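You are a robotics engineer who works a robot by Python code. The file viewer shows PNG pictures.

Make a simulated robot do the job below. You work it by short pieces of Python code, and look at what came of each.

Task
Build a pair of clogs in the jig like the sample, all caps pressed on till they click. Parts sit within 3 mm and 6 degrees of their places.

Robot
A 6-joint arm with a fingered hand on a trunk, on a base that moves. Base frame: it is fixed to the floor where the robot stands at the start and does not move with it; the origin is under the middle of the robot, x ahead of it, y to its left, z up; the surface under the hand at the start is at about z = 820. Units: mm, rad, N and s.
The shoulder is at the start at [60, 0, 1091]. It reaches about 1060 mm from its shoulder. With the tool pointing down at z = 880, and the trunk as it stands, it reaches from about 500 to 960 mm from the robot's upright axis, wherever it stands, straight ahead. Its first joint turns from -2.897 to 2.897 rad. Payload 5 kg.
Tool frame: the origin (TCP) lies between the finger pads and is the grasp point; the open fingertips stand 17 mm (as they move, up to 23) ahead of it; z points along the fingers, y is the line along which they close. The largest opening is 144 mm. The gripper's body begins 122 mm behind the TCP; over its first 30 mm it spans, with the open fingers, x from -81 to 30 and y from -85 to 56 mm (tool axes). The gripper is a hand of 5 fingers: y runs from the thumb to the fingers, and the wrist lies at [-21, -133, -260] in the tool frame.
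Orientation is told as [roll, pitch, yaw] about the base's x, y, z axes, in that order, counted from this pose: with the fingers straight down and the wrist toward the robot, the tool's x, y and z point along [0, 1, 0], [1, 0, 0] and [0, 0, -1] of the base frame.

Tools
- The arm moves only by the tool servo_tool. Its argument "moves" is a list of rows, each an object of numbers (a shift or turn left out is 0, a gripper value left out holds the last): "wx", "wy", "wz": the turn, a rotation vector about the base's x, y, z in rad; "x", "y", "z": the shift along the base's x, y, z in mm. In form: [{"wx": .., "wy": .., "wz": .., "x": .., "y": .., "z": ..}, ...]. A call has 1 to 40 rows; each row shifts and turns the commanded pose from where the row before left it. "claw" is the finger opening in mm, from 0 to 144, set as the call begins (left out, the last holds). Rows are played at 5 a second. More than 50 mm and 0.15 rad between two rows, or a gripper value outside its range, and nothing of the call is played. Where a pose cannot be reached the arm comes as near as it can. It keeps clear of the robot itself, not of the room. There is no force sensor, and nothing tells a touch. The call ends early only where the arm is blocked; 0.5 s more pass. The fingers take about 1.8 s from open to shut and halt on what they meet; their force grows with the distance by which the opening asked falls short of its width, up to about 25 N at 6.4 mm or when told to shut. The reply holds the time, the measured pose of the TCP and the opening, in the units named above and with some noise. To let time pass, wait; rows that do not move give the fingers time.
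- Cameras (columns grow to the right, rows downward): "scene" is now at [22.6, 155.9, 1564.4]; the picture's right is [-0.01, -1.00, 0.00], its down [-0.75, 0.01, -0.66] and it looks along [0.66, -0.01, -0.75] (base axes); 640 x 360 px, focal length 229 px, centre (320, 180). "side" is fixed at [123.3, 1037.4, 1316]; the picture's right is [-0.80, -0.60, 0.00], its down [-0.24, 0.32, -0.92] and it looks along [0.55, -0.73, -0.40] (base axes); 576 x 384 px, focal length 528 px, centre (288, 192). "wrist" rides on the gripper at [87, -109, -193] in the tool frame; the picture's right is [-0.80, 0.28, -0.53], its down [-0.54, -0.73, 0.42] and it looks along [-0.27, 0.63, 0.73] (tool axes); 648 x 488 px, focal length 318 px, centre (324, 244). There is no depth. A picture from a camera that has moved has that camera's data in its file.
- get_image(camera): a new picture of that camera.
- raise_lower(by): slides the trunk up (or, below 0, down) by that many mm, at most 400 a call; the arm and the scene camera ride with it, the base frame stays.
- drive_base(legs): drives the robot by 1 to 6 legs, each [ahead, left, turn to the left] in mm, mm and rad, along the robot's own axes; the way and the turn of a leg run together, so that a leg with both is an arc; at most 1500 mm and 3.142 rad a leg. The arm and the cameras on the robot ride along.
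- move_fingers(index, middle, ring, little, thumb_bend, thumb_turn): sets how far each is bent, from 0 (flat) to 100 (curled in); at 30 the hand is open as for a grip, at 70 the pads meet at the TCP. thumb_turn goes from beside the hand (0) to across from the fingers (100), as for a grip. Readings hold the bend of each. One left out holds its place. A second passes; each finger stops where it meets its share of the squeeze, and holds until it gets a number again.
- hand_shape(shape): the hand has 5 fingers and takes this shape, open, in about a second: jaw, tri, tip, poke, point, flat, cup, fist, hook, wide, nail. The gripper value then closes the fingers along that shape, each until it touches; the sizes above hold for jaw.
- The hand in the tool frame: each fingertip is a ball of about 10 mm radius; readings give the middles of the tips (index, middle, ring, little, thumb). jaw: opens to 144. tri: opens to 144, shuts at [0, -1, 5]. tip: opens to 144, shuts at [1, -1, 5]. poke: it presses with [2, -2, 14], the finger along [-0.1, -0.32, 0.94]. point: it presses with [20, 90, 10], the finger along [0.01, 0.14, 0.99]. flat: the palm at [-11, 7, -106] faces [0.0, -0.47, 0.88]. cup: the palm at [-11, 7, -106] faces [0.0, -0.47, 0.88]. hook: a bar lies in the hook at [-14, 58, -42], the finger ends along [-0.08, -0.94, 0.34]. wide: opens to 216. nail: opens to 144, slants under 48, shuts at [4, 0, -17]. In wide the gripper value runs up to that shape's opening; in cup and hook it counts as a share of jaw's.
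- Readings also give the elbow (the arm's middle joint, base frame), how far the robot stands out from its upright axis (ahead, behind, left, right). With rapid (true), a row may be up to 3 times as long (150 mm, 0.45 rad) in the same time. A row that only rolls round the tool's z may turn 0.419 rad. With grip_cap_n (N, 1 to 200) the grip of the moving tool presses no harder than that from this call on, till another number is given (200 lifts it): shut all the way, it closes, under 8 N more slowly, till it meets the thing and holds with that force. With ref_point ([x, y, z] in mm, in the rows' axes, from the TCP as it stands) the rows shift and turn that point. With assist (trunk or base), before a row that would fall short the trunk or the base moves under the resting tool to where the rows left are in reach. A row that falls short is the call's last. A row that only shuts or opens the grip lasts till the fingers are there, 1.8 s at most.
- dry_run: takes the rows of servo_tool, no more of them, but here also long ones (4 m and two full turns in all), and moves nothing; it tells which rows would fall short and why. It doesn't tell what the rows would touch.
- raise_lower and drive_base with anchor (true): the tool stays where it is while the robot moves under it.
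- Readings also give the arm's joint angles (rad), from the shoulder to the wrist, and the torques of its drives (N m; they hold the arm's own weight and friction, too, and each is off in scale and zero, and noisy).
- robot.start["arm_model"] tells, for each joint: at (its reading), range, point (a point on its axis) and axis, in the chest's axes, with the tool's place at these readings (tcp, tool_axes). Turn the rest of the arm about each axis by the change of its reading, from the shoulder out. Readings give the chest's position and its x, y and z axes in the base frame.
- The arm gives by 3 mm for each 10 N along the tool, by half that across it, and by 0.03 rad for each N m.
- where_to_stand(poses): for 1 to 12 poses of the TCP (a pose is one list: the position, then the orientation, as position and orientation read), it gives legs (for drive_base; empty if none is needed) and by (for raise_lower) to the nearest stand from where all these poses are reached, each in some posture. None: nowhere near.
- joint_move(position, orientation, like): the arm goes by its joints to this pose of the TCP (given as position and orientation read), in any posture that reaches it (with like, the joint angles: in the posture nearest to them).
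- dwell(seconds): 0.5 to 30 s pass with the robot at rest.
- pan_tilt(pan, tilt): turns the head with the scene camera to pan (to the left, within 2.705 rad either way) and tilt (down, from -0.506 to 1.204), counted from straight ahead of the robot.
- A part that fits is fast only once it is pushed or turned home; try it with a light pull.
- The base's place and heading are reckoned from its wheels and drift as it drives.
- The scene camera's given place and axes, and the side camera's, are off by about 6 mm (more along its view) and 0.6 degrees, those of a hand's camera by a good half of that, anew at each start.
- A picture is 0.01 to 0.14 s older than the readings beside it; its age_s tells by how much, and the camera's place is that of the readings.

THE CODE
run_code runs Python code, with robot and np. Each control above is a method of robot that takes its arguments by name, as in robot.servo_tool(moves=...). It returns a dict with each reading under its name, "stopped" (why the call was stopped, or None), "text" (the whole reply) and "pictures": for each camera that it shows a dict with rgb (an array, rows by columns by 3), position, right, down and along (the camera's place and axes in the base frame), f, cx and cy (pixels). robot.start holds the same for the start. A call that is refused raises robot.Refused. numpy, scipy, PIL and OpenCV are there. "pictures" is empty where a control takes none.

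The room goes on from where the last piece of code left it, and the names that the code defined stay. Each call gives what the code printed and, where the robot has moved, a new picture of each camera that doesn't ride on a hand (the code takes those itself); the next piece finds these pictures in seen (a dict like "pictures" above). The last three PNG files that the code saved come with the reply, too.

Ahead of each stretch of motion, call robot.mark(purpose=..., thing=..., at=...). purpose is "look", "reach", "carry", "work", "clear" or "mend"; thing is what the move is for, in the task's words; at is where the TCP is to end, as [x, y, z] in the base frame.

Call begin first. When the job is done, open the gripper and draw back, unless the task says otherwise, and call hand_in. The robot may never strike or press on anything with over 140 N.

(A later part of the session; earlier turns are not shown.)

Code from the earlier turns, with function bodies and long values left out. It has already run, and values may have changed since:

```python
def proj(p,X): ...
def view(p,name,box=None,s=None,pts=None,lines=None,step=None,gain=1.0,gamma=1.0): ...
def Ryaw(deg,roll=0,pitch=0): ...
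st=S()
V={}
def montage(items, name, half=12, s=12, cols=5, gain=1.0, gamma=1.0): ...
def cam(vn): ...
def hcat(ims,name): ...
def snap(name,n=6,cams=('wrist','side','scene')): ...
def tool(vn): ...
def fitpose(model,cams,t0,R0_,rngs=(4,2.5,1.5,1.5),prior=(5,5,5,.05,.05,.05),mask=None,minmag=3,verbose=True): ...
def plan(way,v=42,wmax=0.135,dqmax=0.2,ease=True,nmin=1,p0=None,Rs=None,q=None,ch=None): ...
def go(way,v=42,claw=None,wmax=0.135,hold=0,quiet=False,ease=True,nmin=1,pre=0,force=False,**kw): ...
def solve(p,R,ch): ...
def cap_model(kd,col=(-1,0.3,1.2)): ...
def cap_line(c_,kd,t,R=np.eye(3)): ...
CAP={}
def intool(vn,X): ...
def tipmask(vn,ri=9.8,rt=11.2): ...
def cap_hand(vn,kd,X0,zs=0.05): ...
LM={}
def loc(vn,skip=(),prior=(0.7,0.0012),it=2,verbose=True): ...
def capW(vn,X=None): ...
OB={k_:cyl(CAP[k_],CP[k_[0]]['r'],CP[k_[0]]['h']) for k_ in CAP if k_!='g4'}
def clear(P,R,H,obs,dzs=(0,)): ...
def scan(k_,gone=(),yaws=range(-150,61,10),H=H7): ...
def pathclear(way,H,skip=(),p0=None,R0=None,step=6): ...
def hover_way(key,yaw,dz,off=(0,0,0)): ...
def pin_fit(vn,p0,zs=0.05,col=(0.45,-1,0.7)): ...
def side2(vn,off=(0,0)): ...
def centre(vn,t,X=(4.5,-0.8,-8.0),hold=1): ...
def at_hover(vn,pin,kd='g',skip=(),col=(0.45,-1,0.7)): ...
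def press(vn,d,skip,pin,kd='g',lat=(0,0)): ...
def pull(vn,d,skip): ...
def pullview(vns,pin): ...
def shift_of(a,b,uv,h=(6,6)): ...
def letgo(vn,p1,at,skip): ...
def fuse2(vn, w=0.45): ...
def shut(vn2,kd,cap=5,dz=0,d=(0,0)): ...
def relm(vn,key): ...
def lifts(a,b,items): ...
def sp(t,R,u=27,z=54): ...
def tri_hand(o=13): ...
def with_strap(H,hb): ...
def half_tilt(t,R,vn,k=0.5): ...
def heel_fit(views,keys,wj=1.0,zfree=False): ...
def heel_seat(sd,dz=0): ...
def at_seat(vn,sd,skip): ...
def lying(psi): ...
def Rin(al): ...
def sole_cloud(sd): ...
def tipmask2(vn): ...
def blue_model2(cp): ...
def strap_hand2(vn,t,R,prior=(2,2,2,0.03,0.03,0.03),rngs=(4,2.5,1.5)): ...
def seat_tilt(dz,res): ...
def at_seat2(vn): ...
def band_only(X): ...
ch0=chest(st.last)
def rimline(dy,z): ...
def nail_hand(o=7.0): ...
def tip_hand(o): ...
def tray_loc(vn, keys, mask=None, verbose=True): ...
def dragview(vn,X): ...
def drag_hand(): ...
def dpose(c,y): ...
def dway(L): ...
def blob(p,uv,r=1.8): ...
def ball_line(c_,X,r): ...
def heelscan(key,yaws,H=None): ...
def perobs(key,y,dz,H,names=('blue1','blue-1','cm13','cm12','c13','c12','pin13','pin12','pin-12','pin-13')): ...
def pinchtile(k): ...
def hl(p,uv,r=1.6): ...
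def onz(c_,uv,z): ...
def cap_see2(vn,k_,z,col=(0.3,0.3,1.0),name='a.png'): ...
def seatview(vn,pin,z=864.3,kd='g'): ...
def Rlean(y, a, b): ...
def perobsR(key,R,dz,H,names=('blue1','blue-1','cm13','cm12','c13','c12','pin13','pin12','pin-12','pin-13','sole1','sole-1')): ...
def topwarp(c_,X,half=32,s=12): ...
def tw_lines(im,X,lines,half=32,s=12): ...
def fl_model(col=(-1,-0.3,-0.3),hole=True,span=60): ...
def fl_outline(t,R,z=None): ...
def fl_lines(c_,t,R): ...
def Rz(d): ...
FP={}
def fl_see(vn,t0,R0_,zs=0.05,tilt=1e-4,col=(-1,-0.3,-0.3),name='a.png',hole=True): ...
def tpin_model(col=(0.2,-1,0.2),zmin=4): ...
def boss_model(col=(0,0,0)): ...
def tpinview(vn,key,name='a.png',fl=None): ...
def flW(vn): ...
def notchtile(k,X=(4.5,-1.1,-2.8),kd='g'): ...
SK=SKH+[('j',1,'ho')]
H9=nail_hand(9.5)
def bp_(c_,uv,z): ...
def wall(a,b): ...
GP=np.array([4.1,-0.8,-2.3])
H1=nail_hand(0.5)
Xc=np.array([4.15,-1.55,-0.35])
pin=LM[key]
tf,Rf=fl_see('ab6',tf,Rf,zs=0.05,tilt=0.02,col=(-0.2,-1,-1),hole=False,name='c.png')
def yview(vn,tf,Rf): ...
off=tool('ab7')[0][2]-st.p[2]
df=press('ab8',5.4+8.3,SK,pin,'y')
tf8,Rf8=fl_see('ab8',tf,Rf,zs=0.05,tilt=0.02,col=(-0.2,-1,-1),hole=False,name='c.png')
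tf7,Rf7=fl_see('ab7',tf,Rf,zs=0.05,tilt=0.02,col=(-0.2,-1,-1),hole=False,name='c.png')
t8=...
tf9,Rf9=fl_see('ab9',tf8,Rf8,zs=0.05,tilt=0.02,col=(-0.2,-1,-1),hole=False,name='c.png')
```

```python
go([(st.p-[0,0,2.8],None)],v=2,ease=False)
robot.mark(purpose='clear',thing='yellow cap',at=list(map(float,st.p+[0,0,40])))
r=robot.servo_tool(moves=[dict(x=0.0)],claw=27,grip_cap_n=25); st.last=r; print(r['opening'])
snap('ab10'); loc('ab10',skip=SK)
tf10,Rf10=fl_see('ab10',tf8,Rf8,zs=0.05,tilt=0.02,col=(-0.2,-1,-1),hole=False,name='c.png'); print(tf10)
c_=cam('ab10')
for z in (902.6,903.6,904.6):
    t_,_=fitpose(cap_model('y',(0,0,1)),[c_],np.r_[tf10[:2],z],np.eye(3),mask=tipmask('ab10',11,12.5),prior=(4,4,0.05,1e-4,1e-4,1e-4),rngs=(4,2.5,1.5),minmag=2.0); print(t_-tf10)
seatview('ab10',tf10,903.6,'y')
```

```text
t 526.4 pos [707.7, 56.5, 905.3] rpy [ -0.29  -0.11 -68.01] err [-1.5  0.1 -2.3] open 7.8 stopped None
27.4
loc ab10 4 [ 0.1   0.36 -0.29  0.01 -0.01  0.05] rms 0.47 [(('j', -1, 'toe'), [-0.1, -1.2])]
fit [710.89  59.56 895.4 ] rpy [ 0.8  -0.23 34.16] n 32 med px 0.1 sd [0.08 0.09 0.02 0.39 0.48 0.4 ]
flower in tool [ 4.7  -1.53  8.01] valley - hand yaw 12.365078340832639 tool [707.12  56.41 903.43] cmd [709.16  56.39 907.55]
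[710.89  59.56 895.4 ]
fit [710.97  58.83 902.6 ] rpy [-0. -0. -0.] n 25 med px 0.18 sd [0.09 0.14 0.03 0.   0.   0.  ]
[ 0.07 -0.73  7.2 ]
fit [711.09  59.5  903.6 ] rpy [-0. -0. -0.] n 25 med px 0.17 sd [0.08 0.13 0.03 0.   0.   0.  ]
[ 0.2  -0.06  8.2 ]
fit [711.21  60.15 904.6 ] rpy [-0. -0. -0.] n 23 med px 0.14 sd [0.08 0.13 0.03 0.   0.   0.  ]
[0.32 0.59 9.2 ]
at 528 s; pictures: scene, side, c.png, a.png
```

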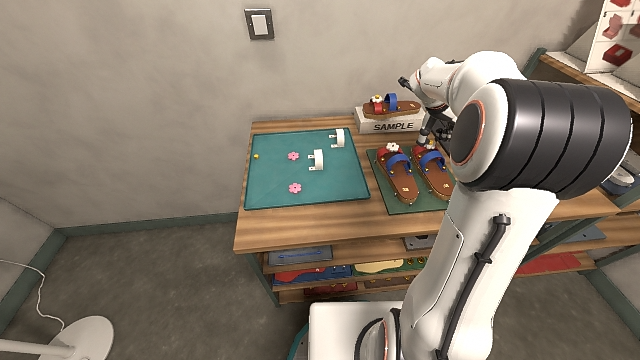

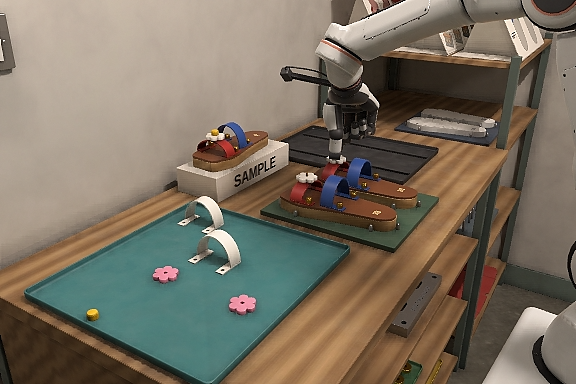

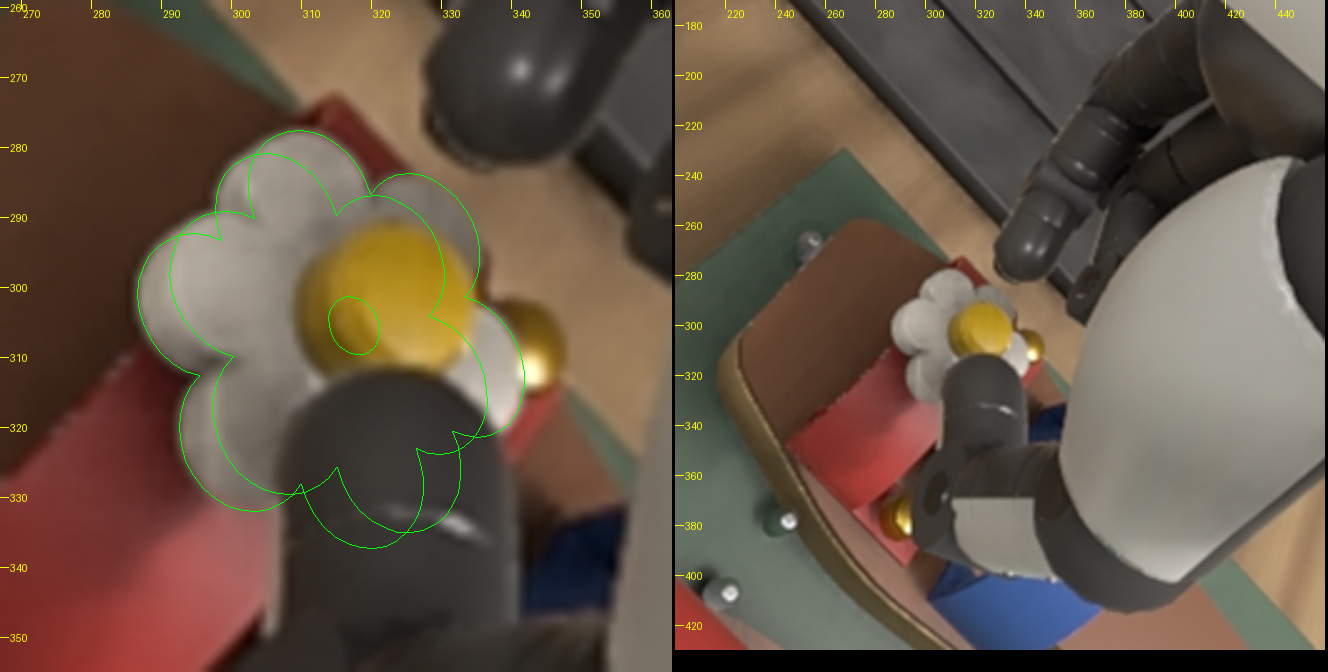

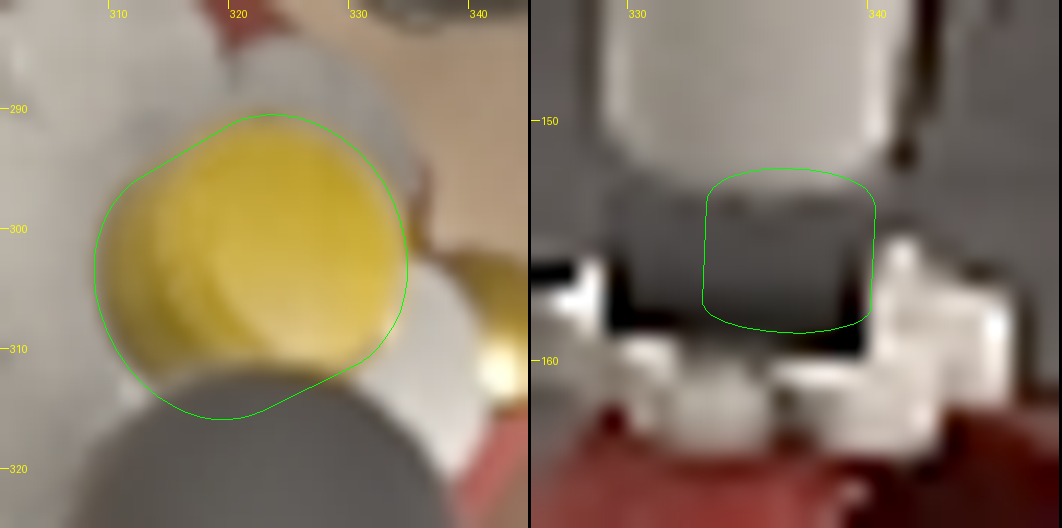

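```python
FP['R']=(tf10.copy(),Rf10.copy())
OB['ycR']=OB['y1']-np.r_[OB['y1'].mean(0)[:2],824.5]+np.r_[tf10[:2],903.6]; del OB['y1']
key=('t',1); LM[key]=np.array([700.3,192.7,910.7])
for yw in (0,-10,-20,-30,-40,-50,-60,-70):
    Ps,Rh=hover_way(key,yw,-10.5)
    print(yw,clear(Ps,Rh,H9,{a:b for a,b in OB.items() if a not in('flL','red1')}),clear(Ps,Rh,H9,{'r':OB['red1']})[0],solve(Ps,Rh,ch0))
scan('y2',H=H9,yaws=range(-20,21,5))
Rp=Ryaw(0); Pp=CAP['y2']-Rp@GP
p0=st.p.copy()
way=[(p0+[0,0,28],None),(p0+[0,25,52],None),(np.r_[722,330,965],Ryaw(-40)),(Pp+[0,-50,100],Rp),(Pp+[0,0,62],Rp),(Pp+[0,0,33],Rp)]
print(pathclear(way,H9,skip=('y2',)),plan(way,[12,24,42,42,30,18])[3])
```

```text
0 (np.float64(5.0778119688114955), 'blue1') 12.797820847312554 (array([ 0.28,  0.13,  1.9 ,  0.2 ,  0.59, -0.69]), np.float64(0.6657690590973933))
-10 (np.float64(7.230599099422324), 'blue1') 12.742150698257909 (array([ 0.23,  0.11,  1.93, -0.06,  0.54, -0.26]), np.float64(0.6391947028326566))
-20 (np.float64(10.62439540038411), 'blue1') 12.726304745196753 (array([ 0.18,  0.1 ,  1.94, -0.36,  0.55,  0.19]), np.float64(0.6289114577445392))
-30 (np.float64(15.017563224655657), 'blue1') 12.750843838220916 (array([ 0.13,  0.11,  1.93, -0.62,  0.63,  0.55]), np.float64(0.635306398597564))
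-40 (np.float64(19.897966231444858), 'blue1') 12.814899935490331 (array([ 0.08,  0.12,  1.91, -0.81,  0.75,  0.82]), np.float64(0.6581385026125983))
-50 (np.float64(25.23571973926265), 'blue1') 12.916220161405228 (array([ 0.04,  0.16,  1.87, -0.93,  0.9 ,  1.01]), np.float64(0.6965784012168317))
-60 (np.float64(30.348271249737962), 'blue1') 13.051279037580247 (array([ 0.01,  0.2 ,  1.82, -1.01,  1.06,  1.15]), np.float64(0.749332086270537))
-70 (np.float64(34.38174093972511), 'blue1') 13.215448055441371 (array([-0.02,  0.25,  1.75, -1.06,  1.22,  1.25]), np.float64(0.814811392816934))
y2  -20:2rimL(m1.2,q6 1.1) -15:4rimL(m1.2,q6 1.0) -10:6rimL(m1.2,q6 0.9) -5:9rimL(m1.1,q6 0.8) 0:11rimL(m1.1,q6 0.8) 5:11rimL(m1.1,q6 0.7) 10:9rimL(m1.1,q6 0.6) 15:6rimL(m1.1,q6 0.6) 20:4rimL(m1.1,q6 0.5)
[(np.float64(6.8), 'ycR'), (np.float64(29.8), 'ycR'), (np.float64(50.3), 'ycR'), (np.float64(77.5), 'w2'), (np.float64(58.3), 'rimL'), (np.float64(31.9), 'rimL')] {'n': 22, 'err': np.float64(0.0), 'q6': np.float64(0.82), 'marg': np.float64(0.85), 'q': array([-0.65,  0.55,  1.43, -0.81,  0.82,  0.8 ])}
at 528 s; pictures: none, as the robot has not moved
```

```python
go([(p0+[0,0,22],None)],v=11,ease=False)
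robot.mark(purpose='reach',thing='yellow cap',at=list(map(float,Pp)))
way=[(p0+[0,0,32],None),(p0+[0,25,52],None),(np.r_[722,330,965],Ryaw(-40)),(Pp+[0,-50,100],Rp),(Pp+[0,0,62],Rp),(Pp+[0,0,33],Rp)]
go(way,v=[14,26,42,42,30,18],hold=1)
snap('ac1'); fuse2('ac1',0.1); t=cap_see2('ac1','y2',824.5,col=(-1,0,1))
sv=side2('ac1',(0.9,0)); uv=proj(sv,np.r_[710,130,900]); hcat([view(sv,None,(285,140,365,200),14,gamma=0.8),view(sv,None,(190,115,255,175),14,gamma=0.8)],'b.png')
```

```text
t 529.0 pos [708.4, 58.1, 926.4] rpy [ -0.29  -0.11 -68.12] err [-0.8  1.7 -3.2] open 27.4 stopped None
t 534.1 pos [739.5, 686.0, 850.5] rpy [-0.11  0.11  0.  ] err [ 0.7 -0.4 -4.7] open 27.4 stopped None
fit [739.53 690.83 824.5 ] rpy [-0. -0.  0.] n 27 med px 0.24 sd [0.14 0.17 0.03 0.   0.   0.  ]
cap [739.53 690.83 824.5 ] in tool [ 4.87 -0.07 25.91] tool [739.64 686.03 850.42] cmd [738.8 686.4 855.2]
at 534 s; pictures: scene, side, a.png
```

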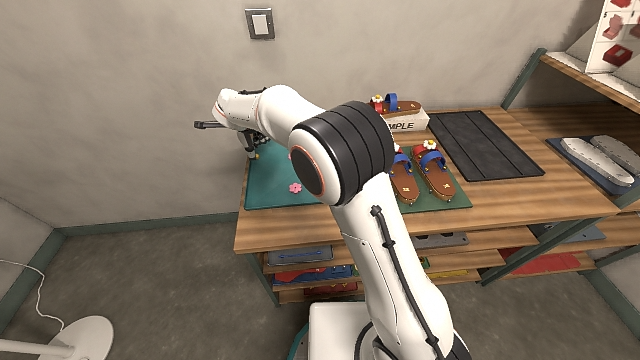

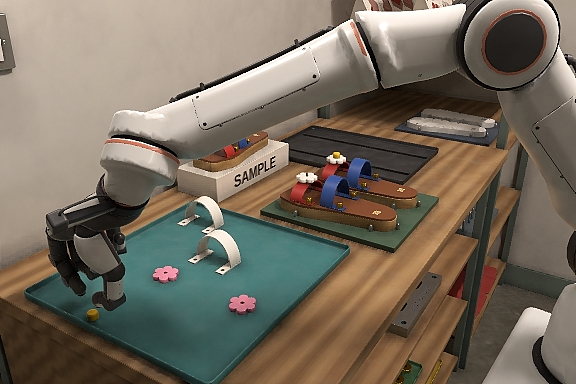

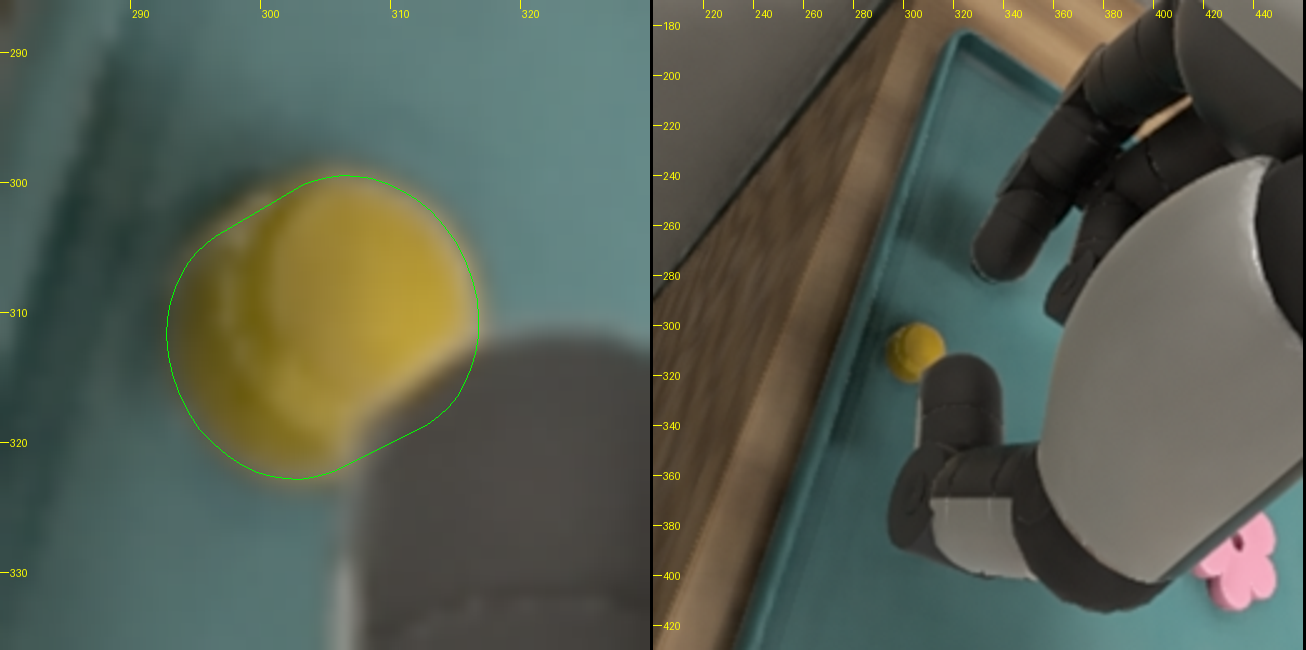

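```python
CAP['y2']=t.copy()
centre('ac1',t,X=(4.0,-0.8,-2.3))
snap('ac2'); fuse2('ac2',0.1); t=cap_see2('ac2','y2',824.5,col=(-1,0,1))
hcat([view(side2('ac1',(0.9,0)),None,(285,140,365,200),9,gamma=0.8),view(side2('ab5',(0.9,0)),None,(190,115,270,175),9,gamma=0.8)],'b.png')
```

```text
t 535.5 pos [739.6, 687.0, 823.4] rpy [-0.11  0.11  0.  ] err [ 0.1 -0.2 -3.6] open 27.4 stopped None
force (array([ 1.66,  1.47, -1.85]), -0.9368603604430137)
fit [739.72 690.4  824.5 ] rpy [ 0. -0.  0.] n 28 med px 0.11 sd [0.1  0.09 0.03 0.   0.   0.  ]
cap [739.72 690.4  824.5 ] in tool [ 3.97  0.45 -1.51] tool [739.26 686.42 823.01] cmd [739.49 687.18 826.99]
at 536 s; pictures: scene, side, a.png, b.png
```

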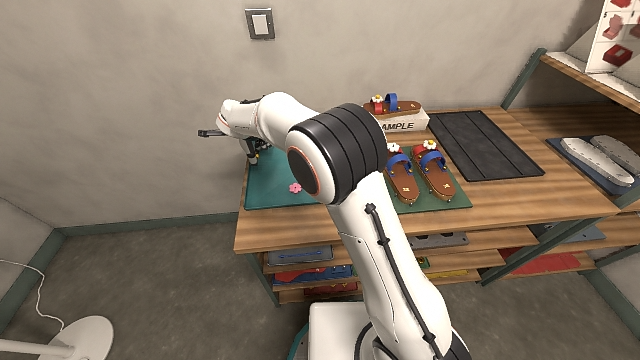

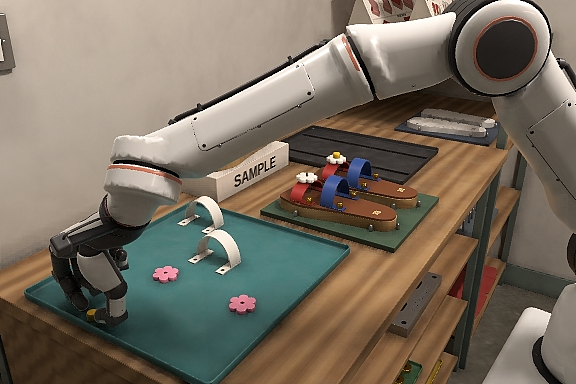

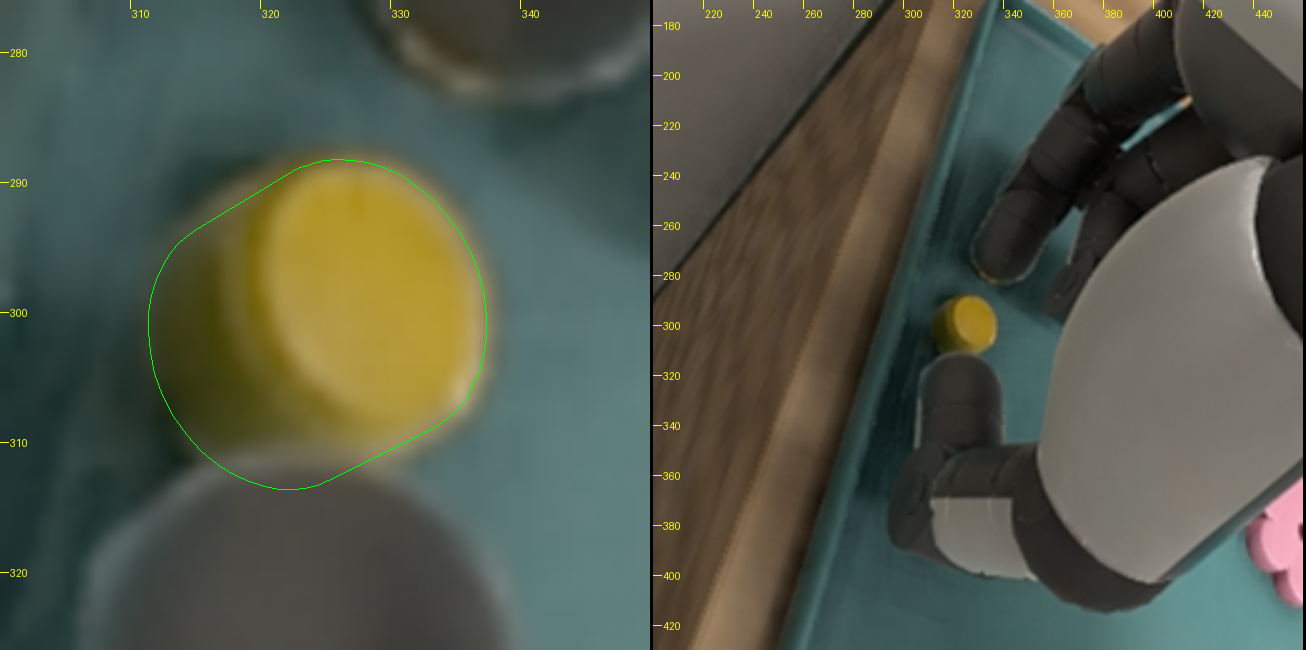

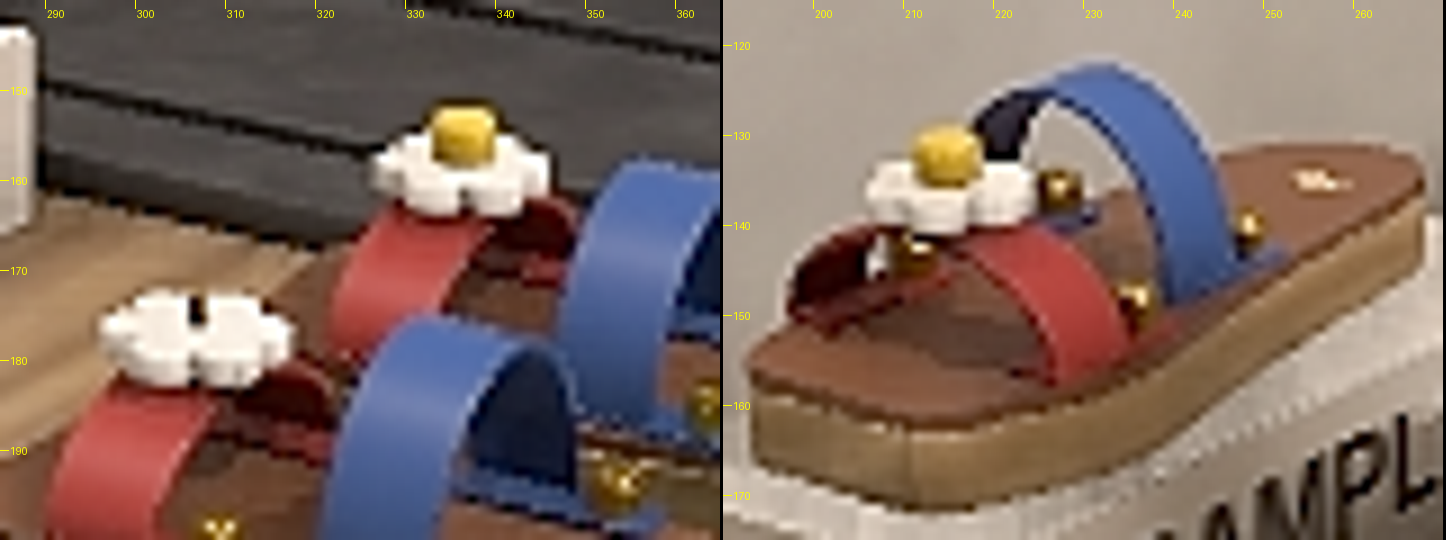

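```python
sv=side2('ac2',(0.9,0)); T_,R_=tool('ac2'); ft=np.array(V['ac2']['read']['fingertips'])
def ball(c_,X,r):
    v_=X-np.array(c_['position']); v_/=np.linalg.norm(v_); a_=np.cross(v_,[0,0,1]); a_/=np.linalg.norm(a_); b_=np.cross(v_,a_)
    return proj(c_,np.array([X+r*(np.cos(q)*a_+np.sin(q)*b_) for q in np.linspace(0,2*np.pi,37)]))
uv=proj(sv,t+[0,0,8])
hcat([view(sv,None,(uv[0]-35,uv[1]-28,uv[0]+35,uv[1]+18),18,gamma=0.6,lines=[cap_line(sv,'y',t),ball(sv,T_+R_@ft[0],10),ball(sv,T_+R_@ft[4],10.5)])],'a.png')
print(ft, V['ac2']['read']['position'])
```

```text
[[  3.3  24.2 -16.1]
 [-12.   -6.1 -66.6]
 [-34.9  -9.8 -78.2]
 [-50.9 -12.  -87.9]
 [  2.5 -25.6 -17.3]] [739.6, 687.0, 823.4]
at 536 s; pictures: a.png
```

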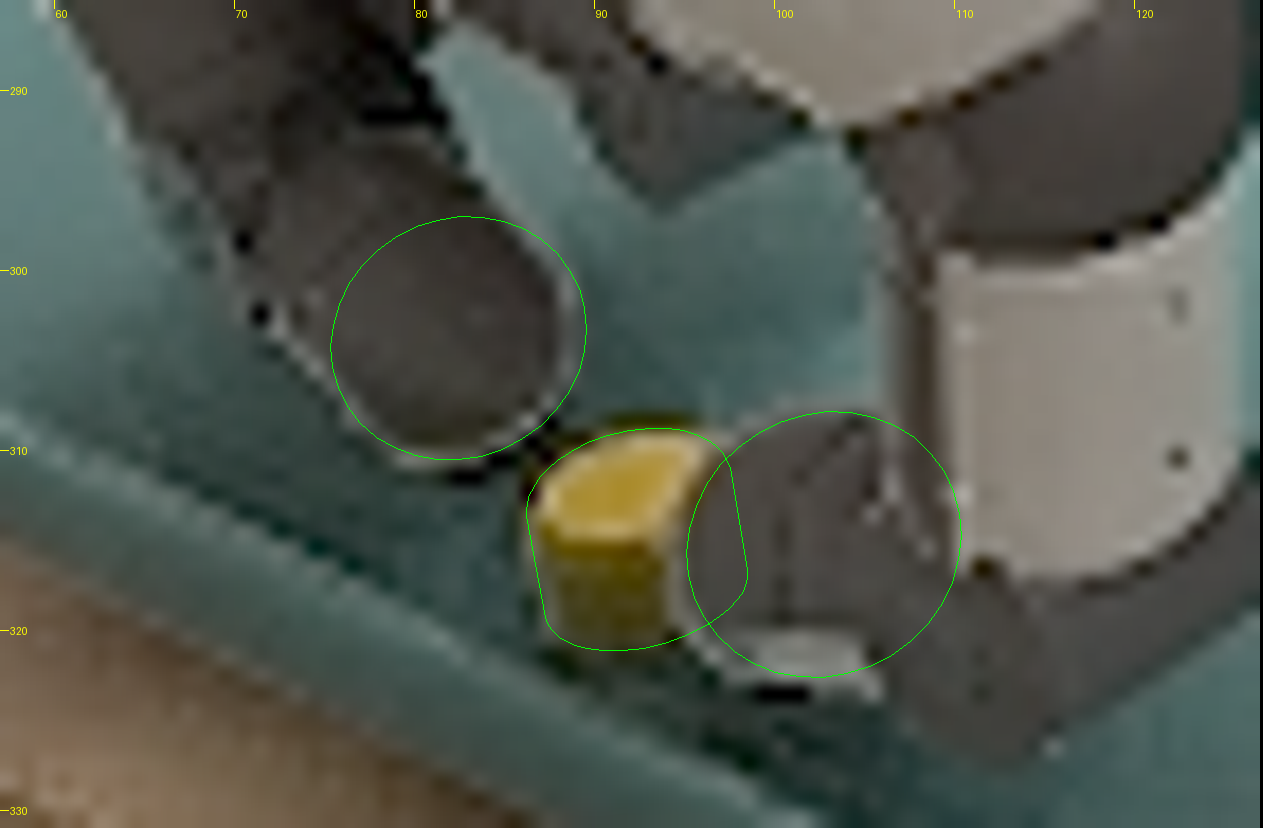

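```python
go([(st.p+[0.3,0,-0.4],None)],v=3,ease=False,hold=4,claw=0,grip_cap_n=5)
snap('ac3'); fuse2('ac3',0.1)
print(V['ac3']['read']['fingertips'],tool('ac3')[0])
t3=cap_see2('ac3','y2',824.5,col=(-1,0,1))
def sideball(vn,X):
    sv=side2(vn,(0.9,0)); T_,R_=tool(vn); ft=np.array(V[vn]['read']['fingertips']); uv=proj(sv,np.r_[739.7,690.4,835])
    return view(sv,None,(uv[0]-20,uv[1]-22,uv[0]+20,uv[1]+14),16,gamma=0.6,lines=[cap_line(sv,'y',X)])
hcat([sideball('ac3',t3)],'b.png')
```

```text
t 537.8 pos [739.4, 687.2, 823.0] rpy [-0.11  0.11  0.  ] err [-0.4  0.  -3.6] open 7.9 stopped None
[[4.9, 13.3, -16.1], [-12.2, -5.2, -80.3], [-33.9, -8.8, -90.5], [-51.6, -8.9, -97.6], [2.4, -17.5, -18.4]] [739.41 686.01 822.81]
fit [737.4  690.52 824.5 ] rpy [ 0. -0.  0.] n 12 med px 0.1 sd [0.22 0.1  0.03 0.   0.   0.  ]
cap [737.4  690.52 824.5 ] in tool [ 4.49 -2.03 -1.71] tool [739.41 686.01 822.81] cmd [739.79 687.18 826.59]
at 538 s; pictures: scene, side, a.png, b.png
```

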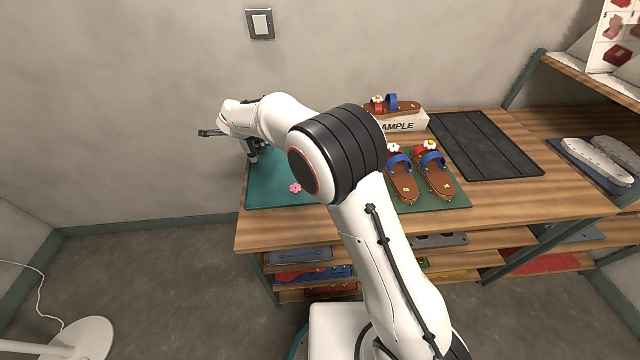

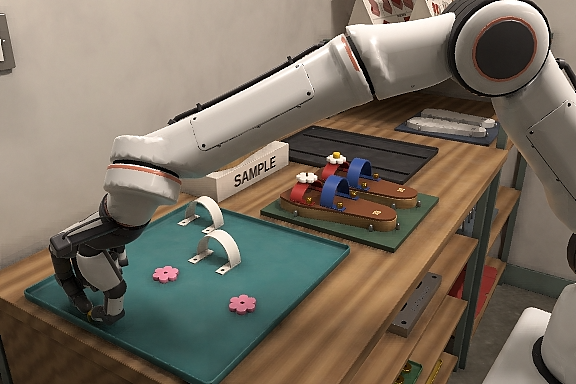

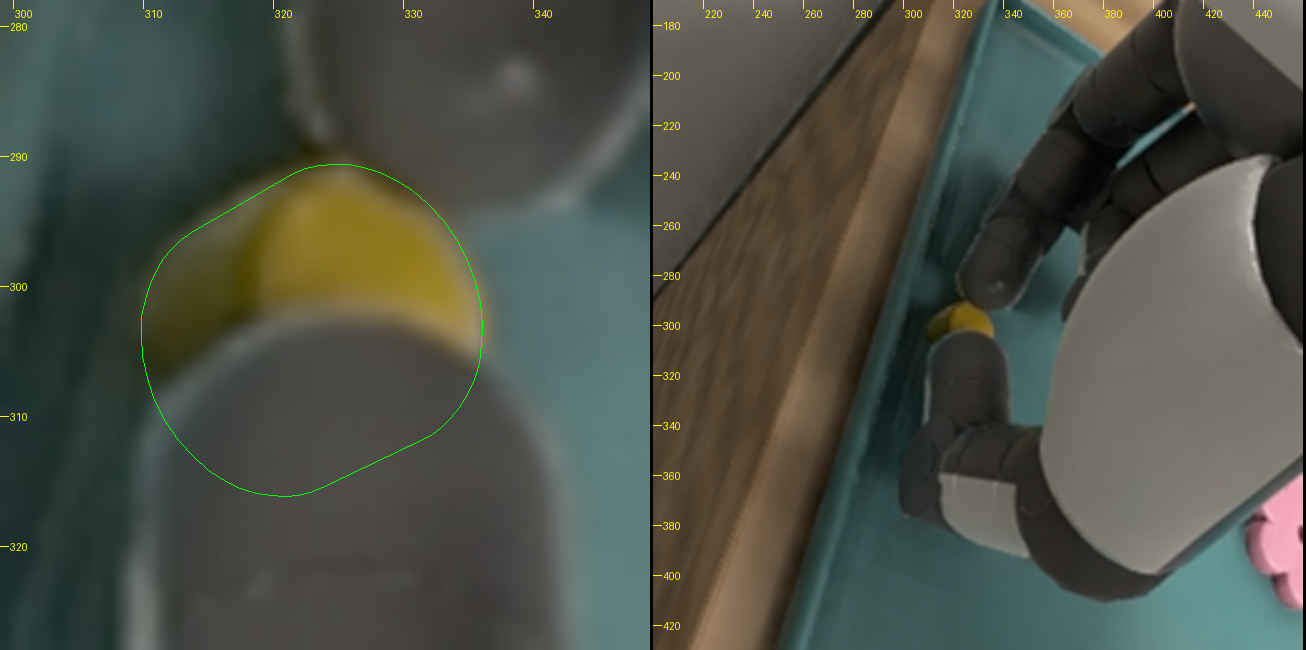

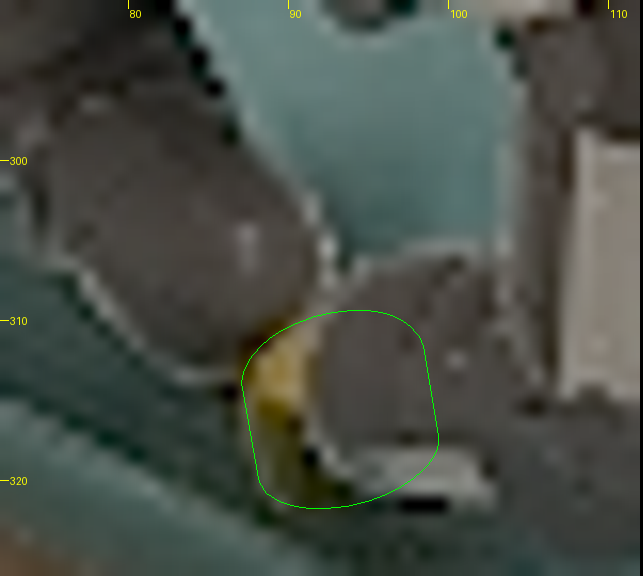

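```python
pin=LM[key]
robot.mark(purpose='carry',thing='yellow cap',at=[697.0,189.0,903.0])
go([(st.p+[0,0,5.5],None)],v=0.9,ease=False,hold=1)
snap('ac4'); fuse2('ac4',0.1)
Xc=np.array([4.4,-1.9,-1.6])
t4=cap_hand('ac4','y',Xc); print(intool('ac4',t4),tool('ac4')[0],V['ac4']['read']['fingertips'])
montage([notchtile(k,Xc,'y') for k in ('ac3','ac4')],'a.png',half=20,s=15,gamma=0.6)
hcat([sideball('ac3',t3),sideball('ac4',capW('ac4'))],'b.png')
```

```text
t 539.5 pos [738.6, 688.2, 828.4] rpy [-0.11  0.    0.  ] err [-1.2  1.  -3.7] open 7.9 stopped None
fit [736.83 690.76 829.94] rpy [ 0. -0.  0.] n 15 med px 0.21 sd [0.23 0.11 0.03 0.   0.   0.  ]
[ 4.59 -2.27 -1.6 ] [739.09 686.16 828.37] [[4.9, 13.3, -16.1], [-12.0, -3.6, -81.0], [-35.8, -7.9, -91.0], [-51.6, -8.9, -97.6], [2.4, -17.5, -18.4]]
at 540 s; pictures: scene, side, a.png, b.png
```

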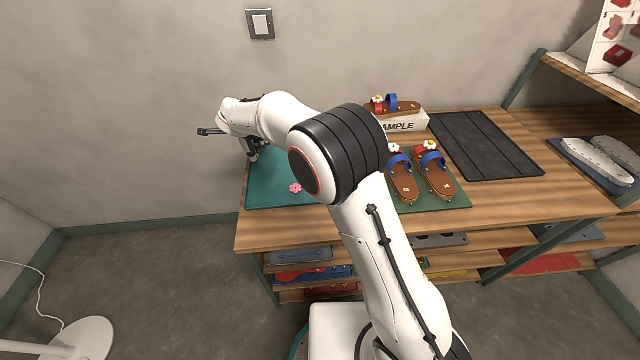

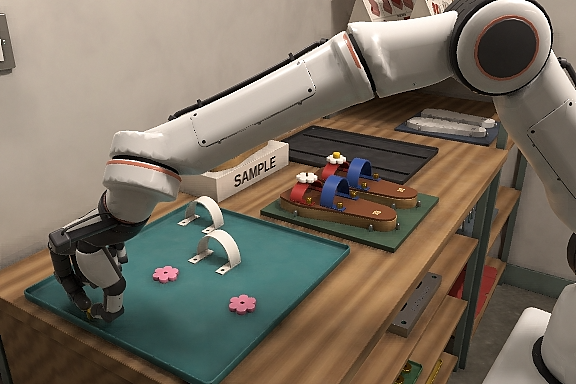

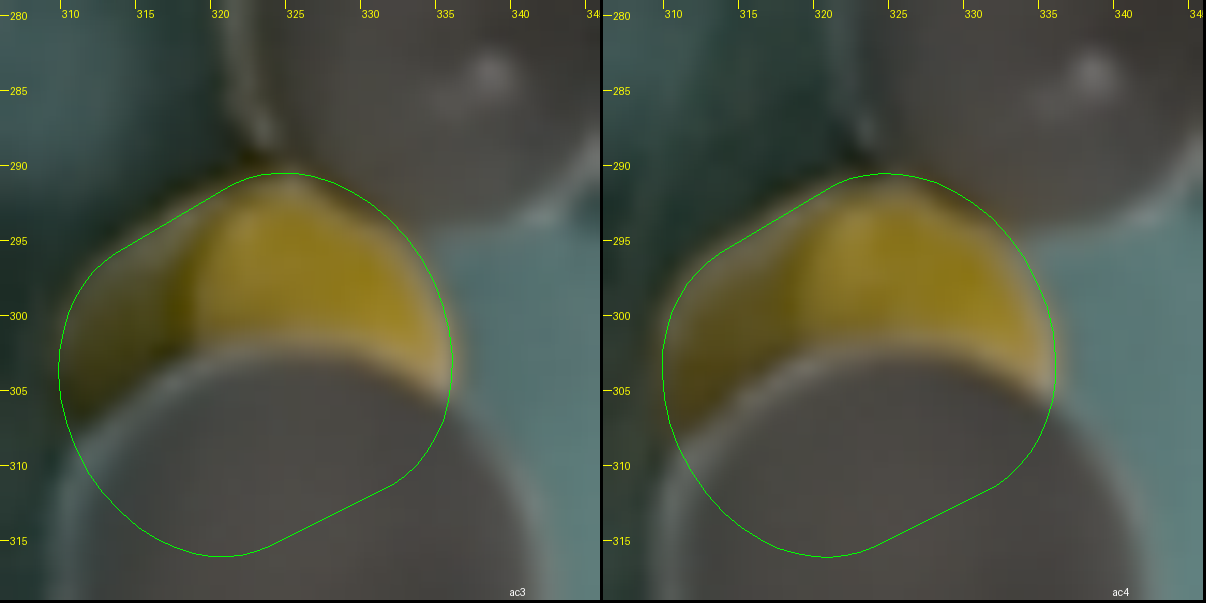

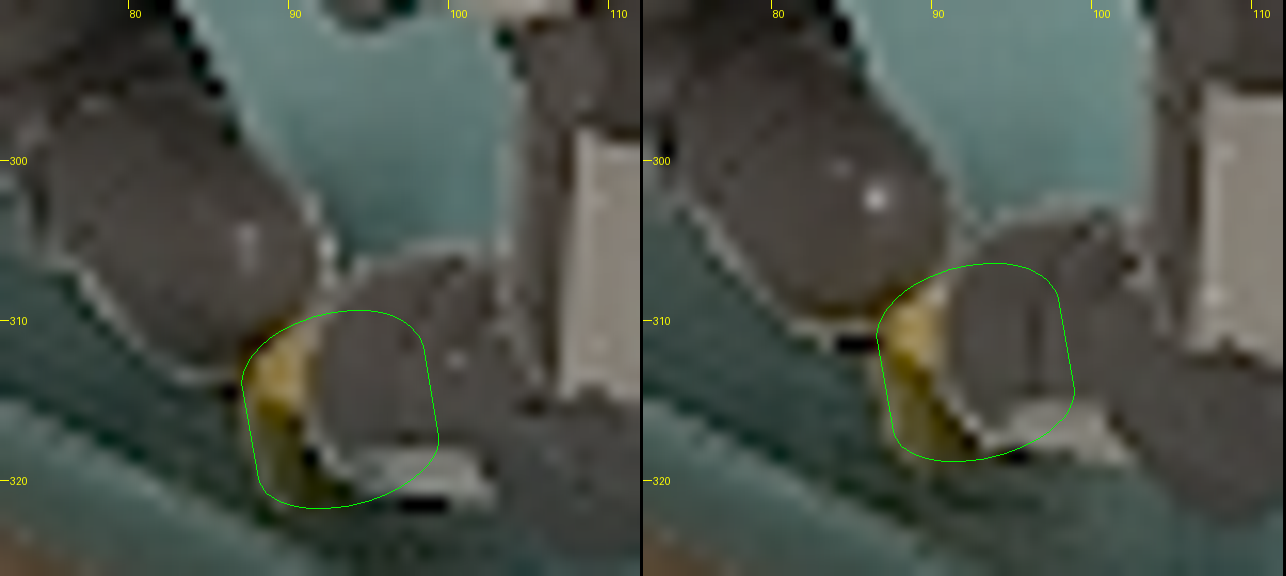

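```python
Ph,Rh=hover_way(key,-55,32); Ph=Ph+[0,0,3.3]
p0=st.p.copy()
way=[(p0+[0,0,20],None),(p0+[-2,-35,58],Ryaw(-3)),(np.r_[725,480,935],Ryaw(-25)),(np.r_[Ph[0]+3,Ph[1]+50,957],Rh),(Ph,Rh)]
pc=pathclear(way,H1,skip=('y2',)); info=plan(way,[7,14,22,24,12],0.1)[3]; print(pc,info,Ph)
assert min(a for a,b in pc[1:])>15
go(way,v=[7,14,22,24,12],wmax=0.1,hold=1)
snap('ac5'); loc('ac5',skip=SK)
t5=cap_hand('ac5','y',Xc); print('cap in tool',intool('ac5',t5),tool('ac5')[0],V['ac5']['read']['fingertips'])
montage([notchtile(k,Xc,'y') for k in ('ac4','ac5')],'b.png',half=20,s=15,gamma=0.6)
tpinview('ac5',key,fl=FP['L'])
```

```text
[(np.float64(14.6), 'rimL'), (np.float64(28.8), 'rimL'), (np.float64(69.2), 'w2'), (np.float64(61.7), 'flL'), (np.float64(41.6), 'flL')] {'n': 31, 'err': np.float64(0.0), 'q6': np.float64(0.78), 'marg': np.float64(0.78), 'q': array([ 0.02,  0.13,  1.78, -0.94,  1.08,  0.97])} [697.79 188.62 946.4 ]
t 546.9 pos [697.8, 188.0, 943.2] rpy [ -0.34  -0.29 -54.72] err [ 0.  -0.6 -3.2] open 7.8 stopped None
loc ac5 5 [ 0.46  0.61  0.01  0.02 -0.03  0.02] rms 0.12 []
fit [699.54 192.46 944.08] rpy [ 0. -0.  0.] n 15 med px 0.18 sd [0.12 0.27 0.03 0.   0.   0.  ]
cap in tool [ 4.49 -1.94 -1.6 ] [696.98 188.28 942.53] [[4.9, 13.3, -16.1], [-12.0, -3.6, -81.0], [-35.8, -7.9, -91.0], [-51.6, -8.9, -97.6], [2.4, -17.5, -18.4]]
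at 547 s; pictures: scene, side, b.png, a.png
```

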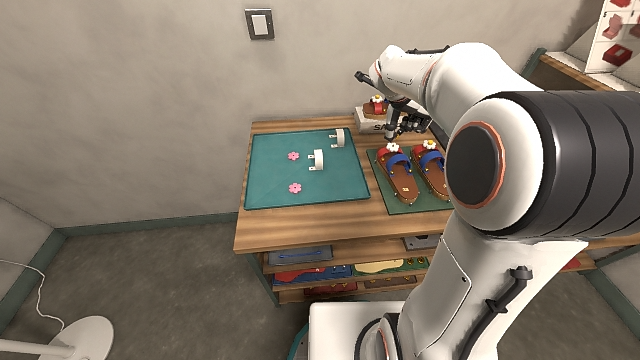

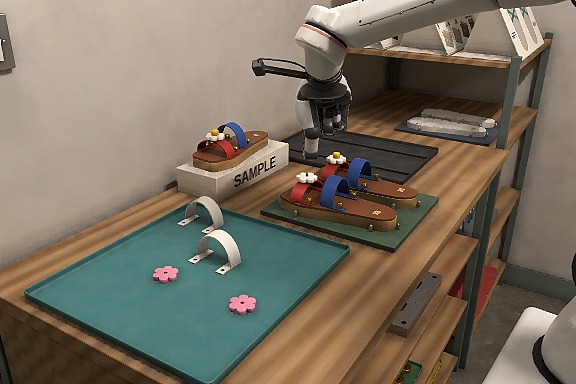

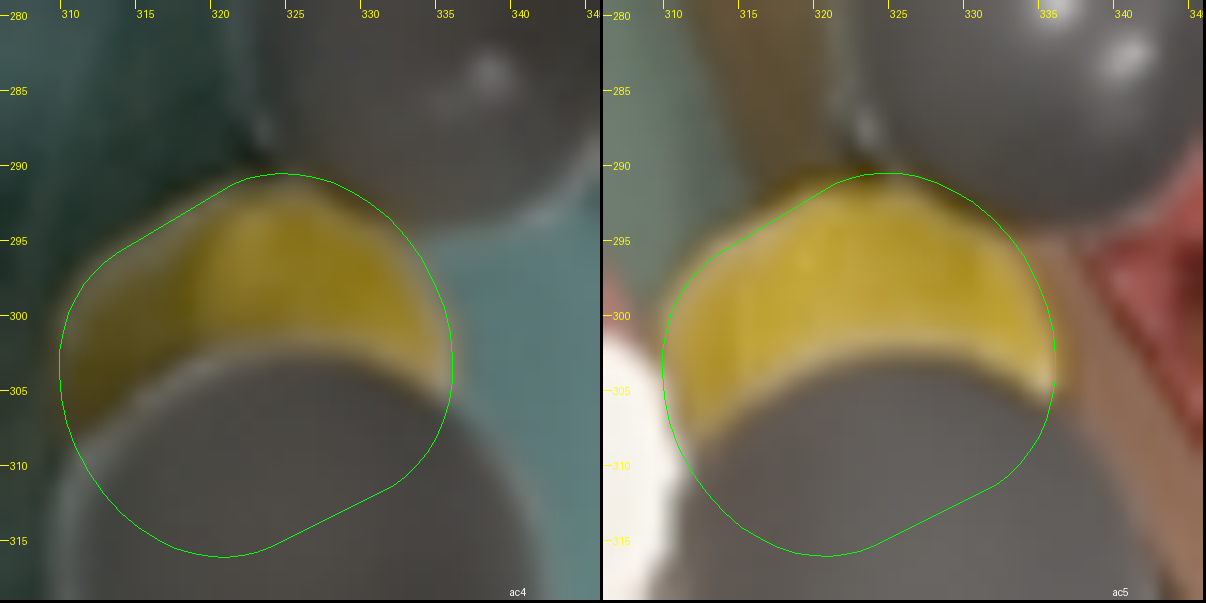

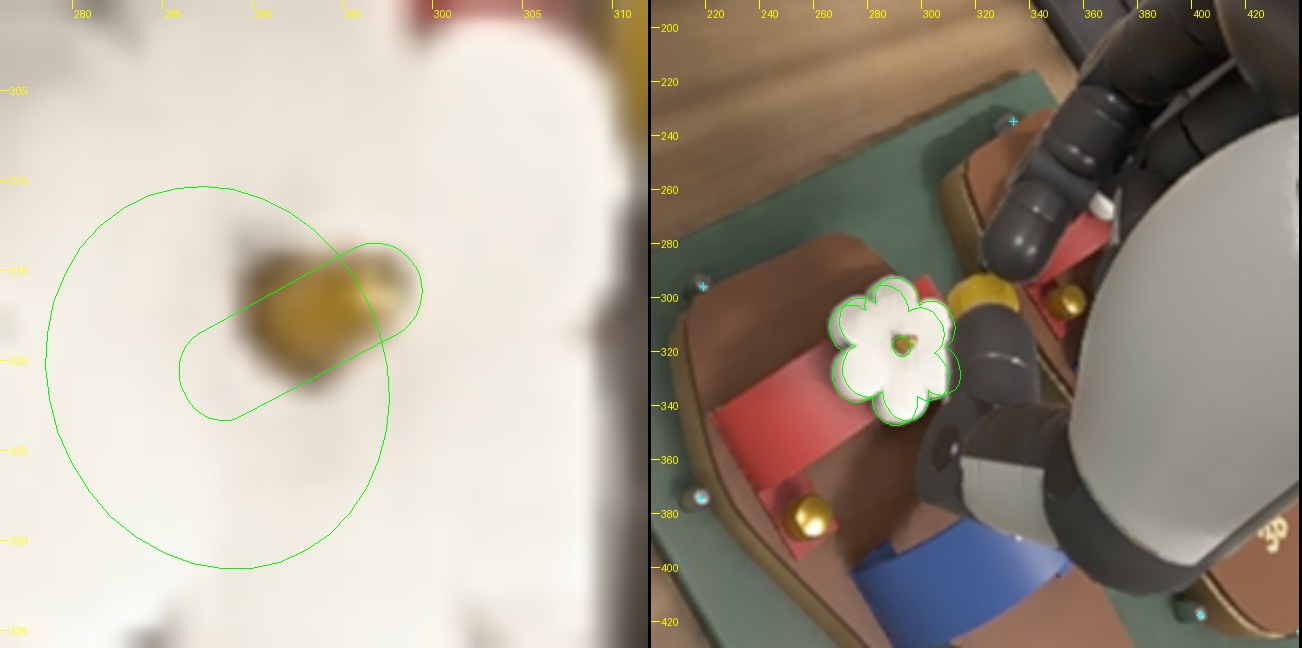

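```python
tf,Rf=fl_see('ac5',FP['L'][0],FP['L'][1],zs=0.05,tilt=0.02,col=(-0.2,-1,-1),hole=False,name='c.png'); print(tf)
pf=pin_fit('ac5',LM[key]+[0,0,-8],col=(0.3,0.6,1)); print(pf+[0,0,8])
LM[key]=np.array([700.35,192.9,910.7]); pin=LM[key]
d=pin+[0,0,2+2.2]-capW('ac5'); print(d); d[:2]*=0.85
go([(st.p+[d[0],d[1],d[2]*0.5],None),(st.p+d,None)],v=8,hold=1)
snap('ac6'); loc('ac6',skip=SK)
t6=cap_hand('ac6','y',Xc); print('cap in tool',intool('ac6',t6),'cap-pin',capW('ac6')-pin-[0,0,2],V['ac6']['read']['fingertips'])
tf6,Rf6=fl_see('ac6',tf,Rf,zs=0.05,tilt=0.02,col=(-0.2,-1,-1),hole=False,name='c.png'); print(tf6)
c_=cam('ac6'); tc=capW('ac6'); uv=proj(c_,tc)
a=view(c_,None,(uv[0]-25,uv[1]-25,uv[0]+25,uv[1]+25),12,gamma=0.8,lines=[cap_line(c_,'y',tc),cap_line(c_,'pin',pin-[0,0,8])])
sv=side2('ac6',(0.9,0)); uv=proj(sv,tc); b=view(sv,None,(uv[0]-14,uv[1]-14,uv[0]+14,uv[1]+14),22,gamma=0.6,lines=[cap_line(sv,'y',tc),cap_line(sv,'pin',pin-[0,0,8])])
hcat([a,b],'a.png')
```

```text
fit [700.84 192.15 895.51] rpy [  0.48   1.17 -26.12] n 39 med px 0.12 sd [0.1  0.11 0.03 0.78 0.55 0.42]
flower in tool [ 5.79 -1.11 46.97] valley - hand yaw -1.2696509758846872 tool [696.98 188.28 942.53] cmd [697.79 188.62 946.4 ]
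[700.84 192.15 895.51]
fit [700.44 193.38 902.7 ] rpy [-0.  0.  0.] n 22 med px 0.19 sd [0.12 0.14 0.03 0.   0.   0.  ]
[700.44 193.38 910.7 ]
[  0.86   0.52 -29.18]
t 548.2 pos [698.7, 190.1, 914.3] rpy [ -0.46  -0.29 -54.72] err [ 0.2  1.  -2.9] open 7.3 stopped None
loc ac6 4 [-0.33 -0.19  0.01 -0.01  0.02 -0.  ] rms 0.07 []
fit [699.64 193.64 915.42] rpy [-0.  0.  0.] n 14 med px 0.12 sd [0.1  0.17 0.02 0.   0.   0.  ]
cap in tool [ 4.2  -2.13 -1.6 ] cap-pin [-0.42  0.68  2.72] [[3.7, 13.1, -15.0], [-12.0, -3.6, -81.0], [-35.8, -7.9, -91.0], [-51.6, -8.9, -97.6], [2.4, -17.5, -18.4]]
fit [700.84 191.96 895.51] rpy [  0.53   1.14 -25.93] n 26 med px 0.08 sd [0.11 0.12 0.02 0.49 0.51 0.49]
flower in tool [ 4.38 -0.12 18.32] valley - hand yaw -1.0383104650068162 tool [697.42 189.48 913.86] cmd [698.52 189.07 917.22]
[700.84 191.96 895.51]
at 548 s; pictures: scene, side, c.png, a.png
```

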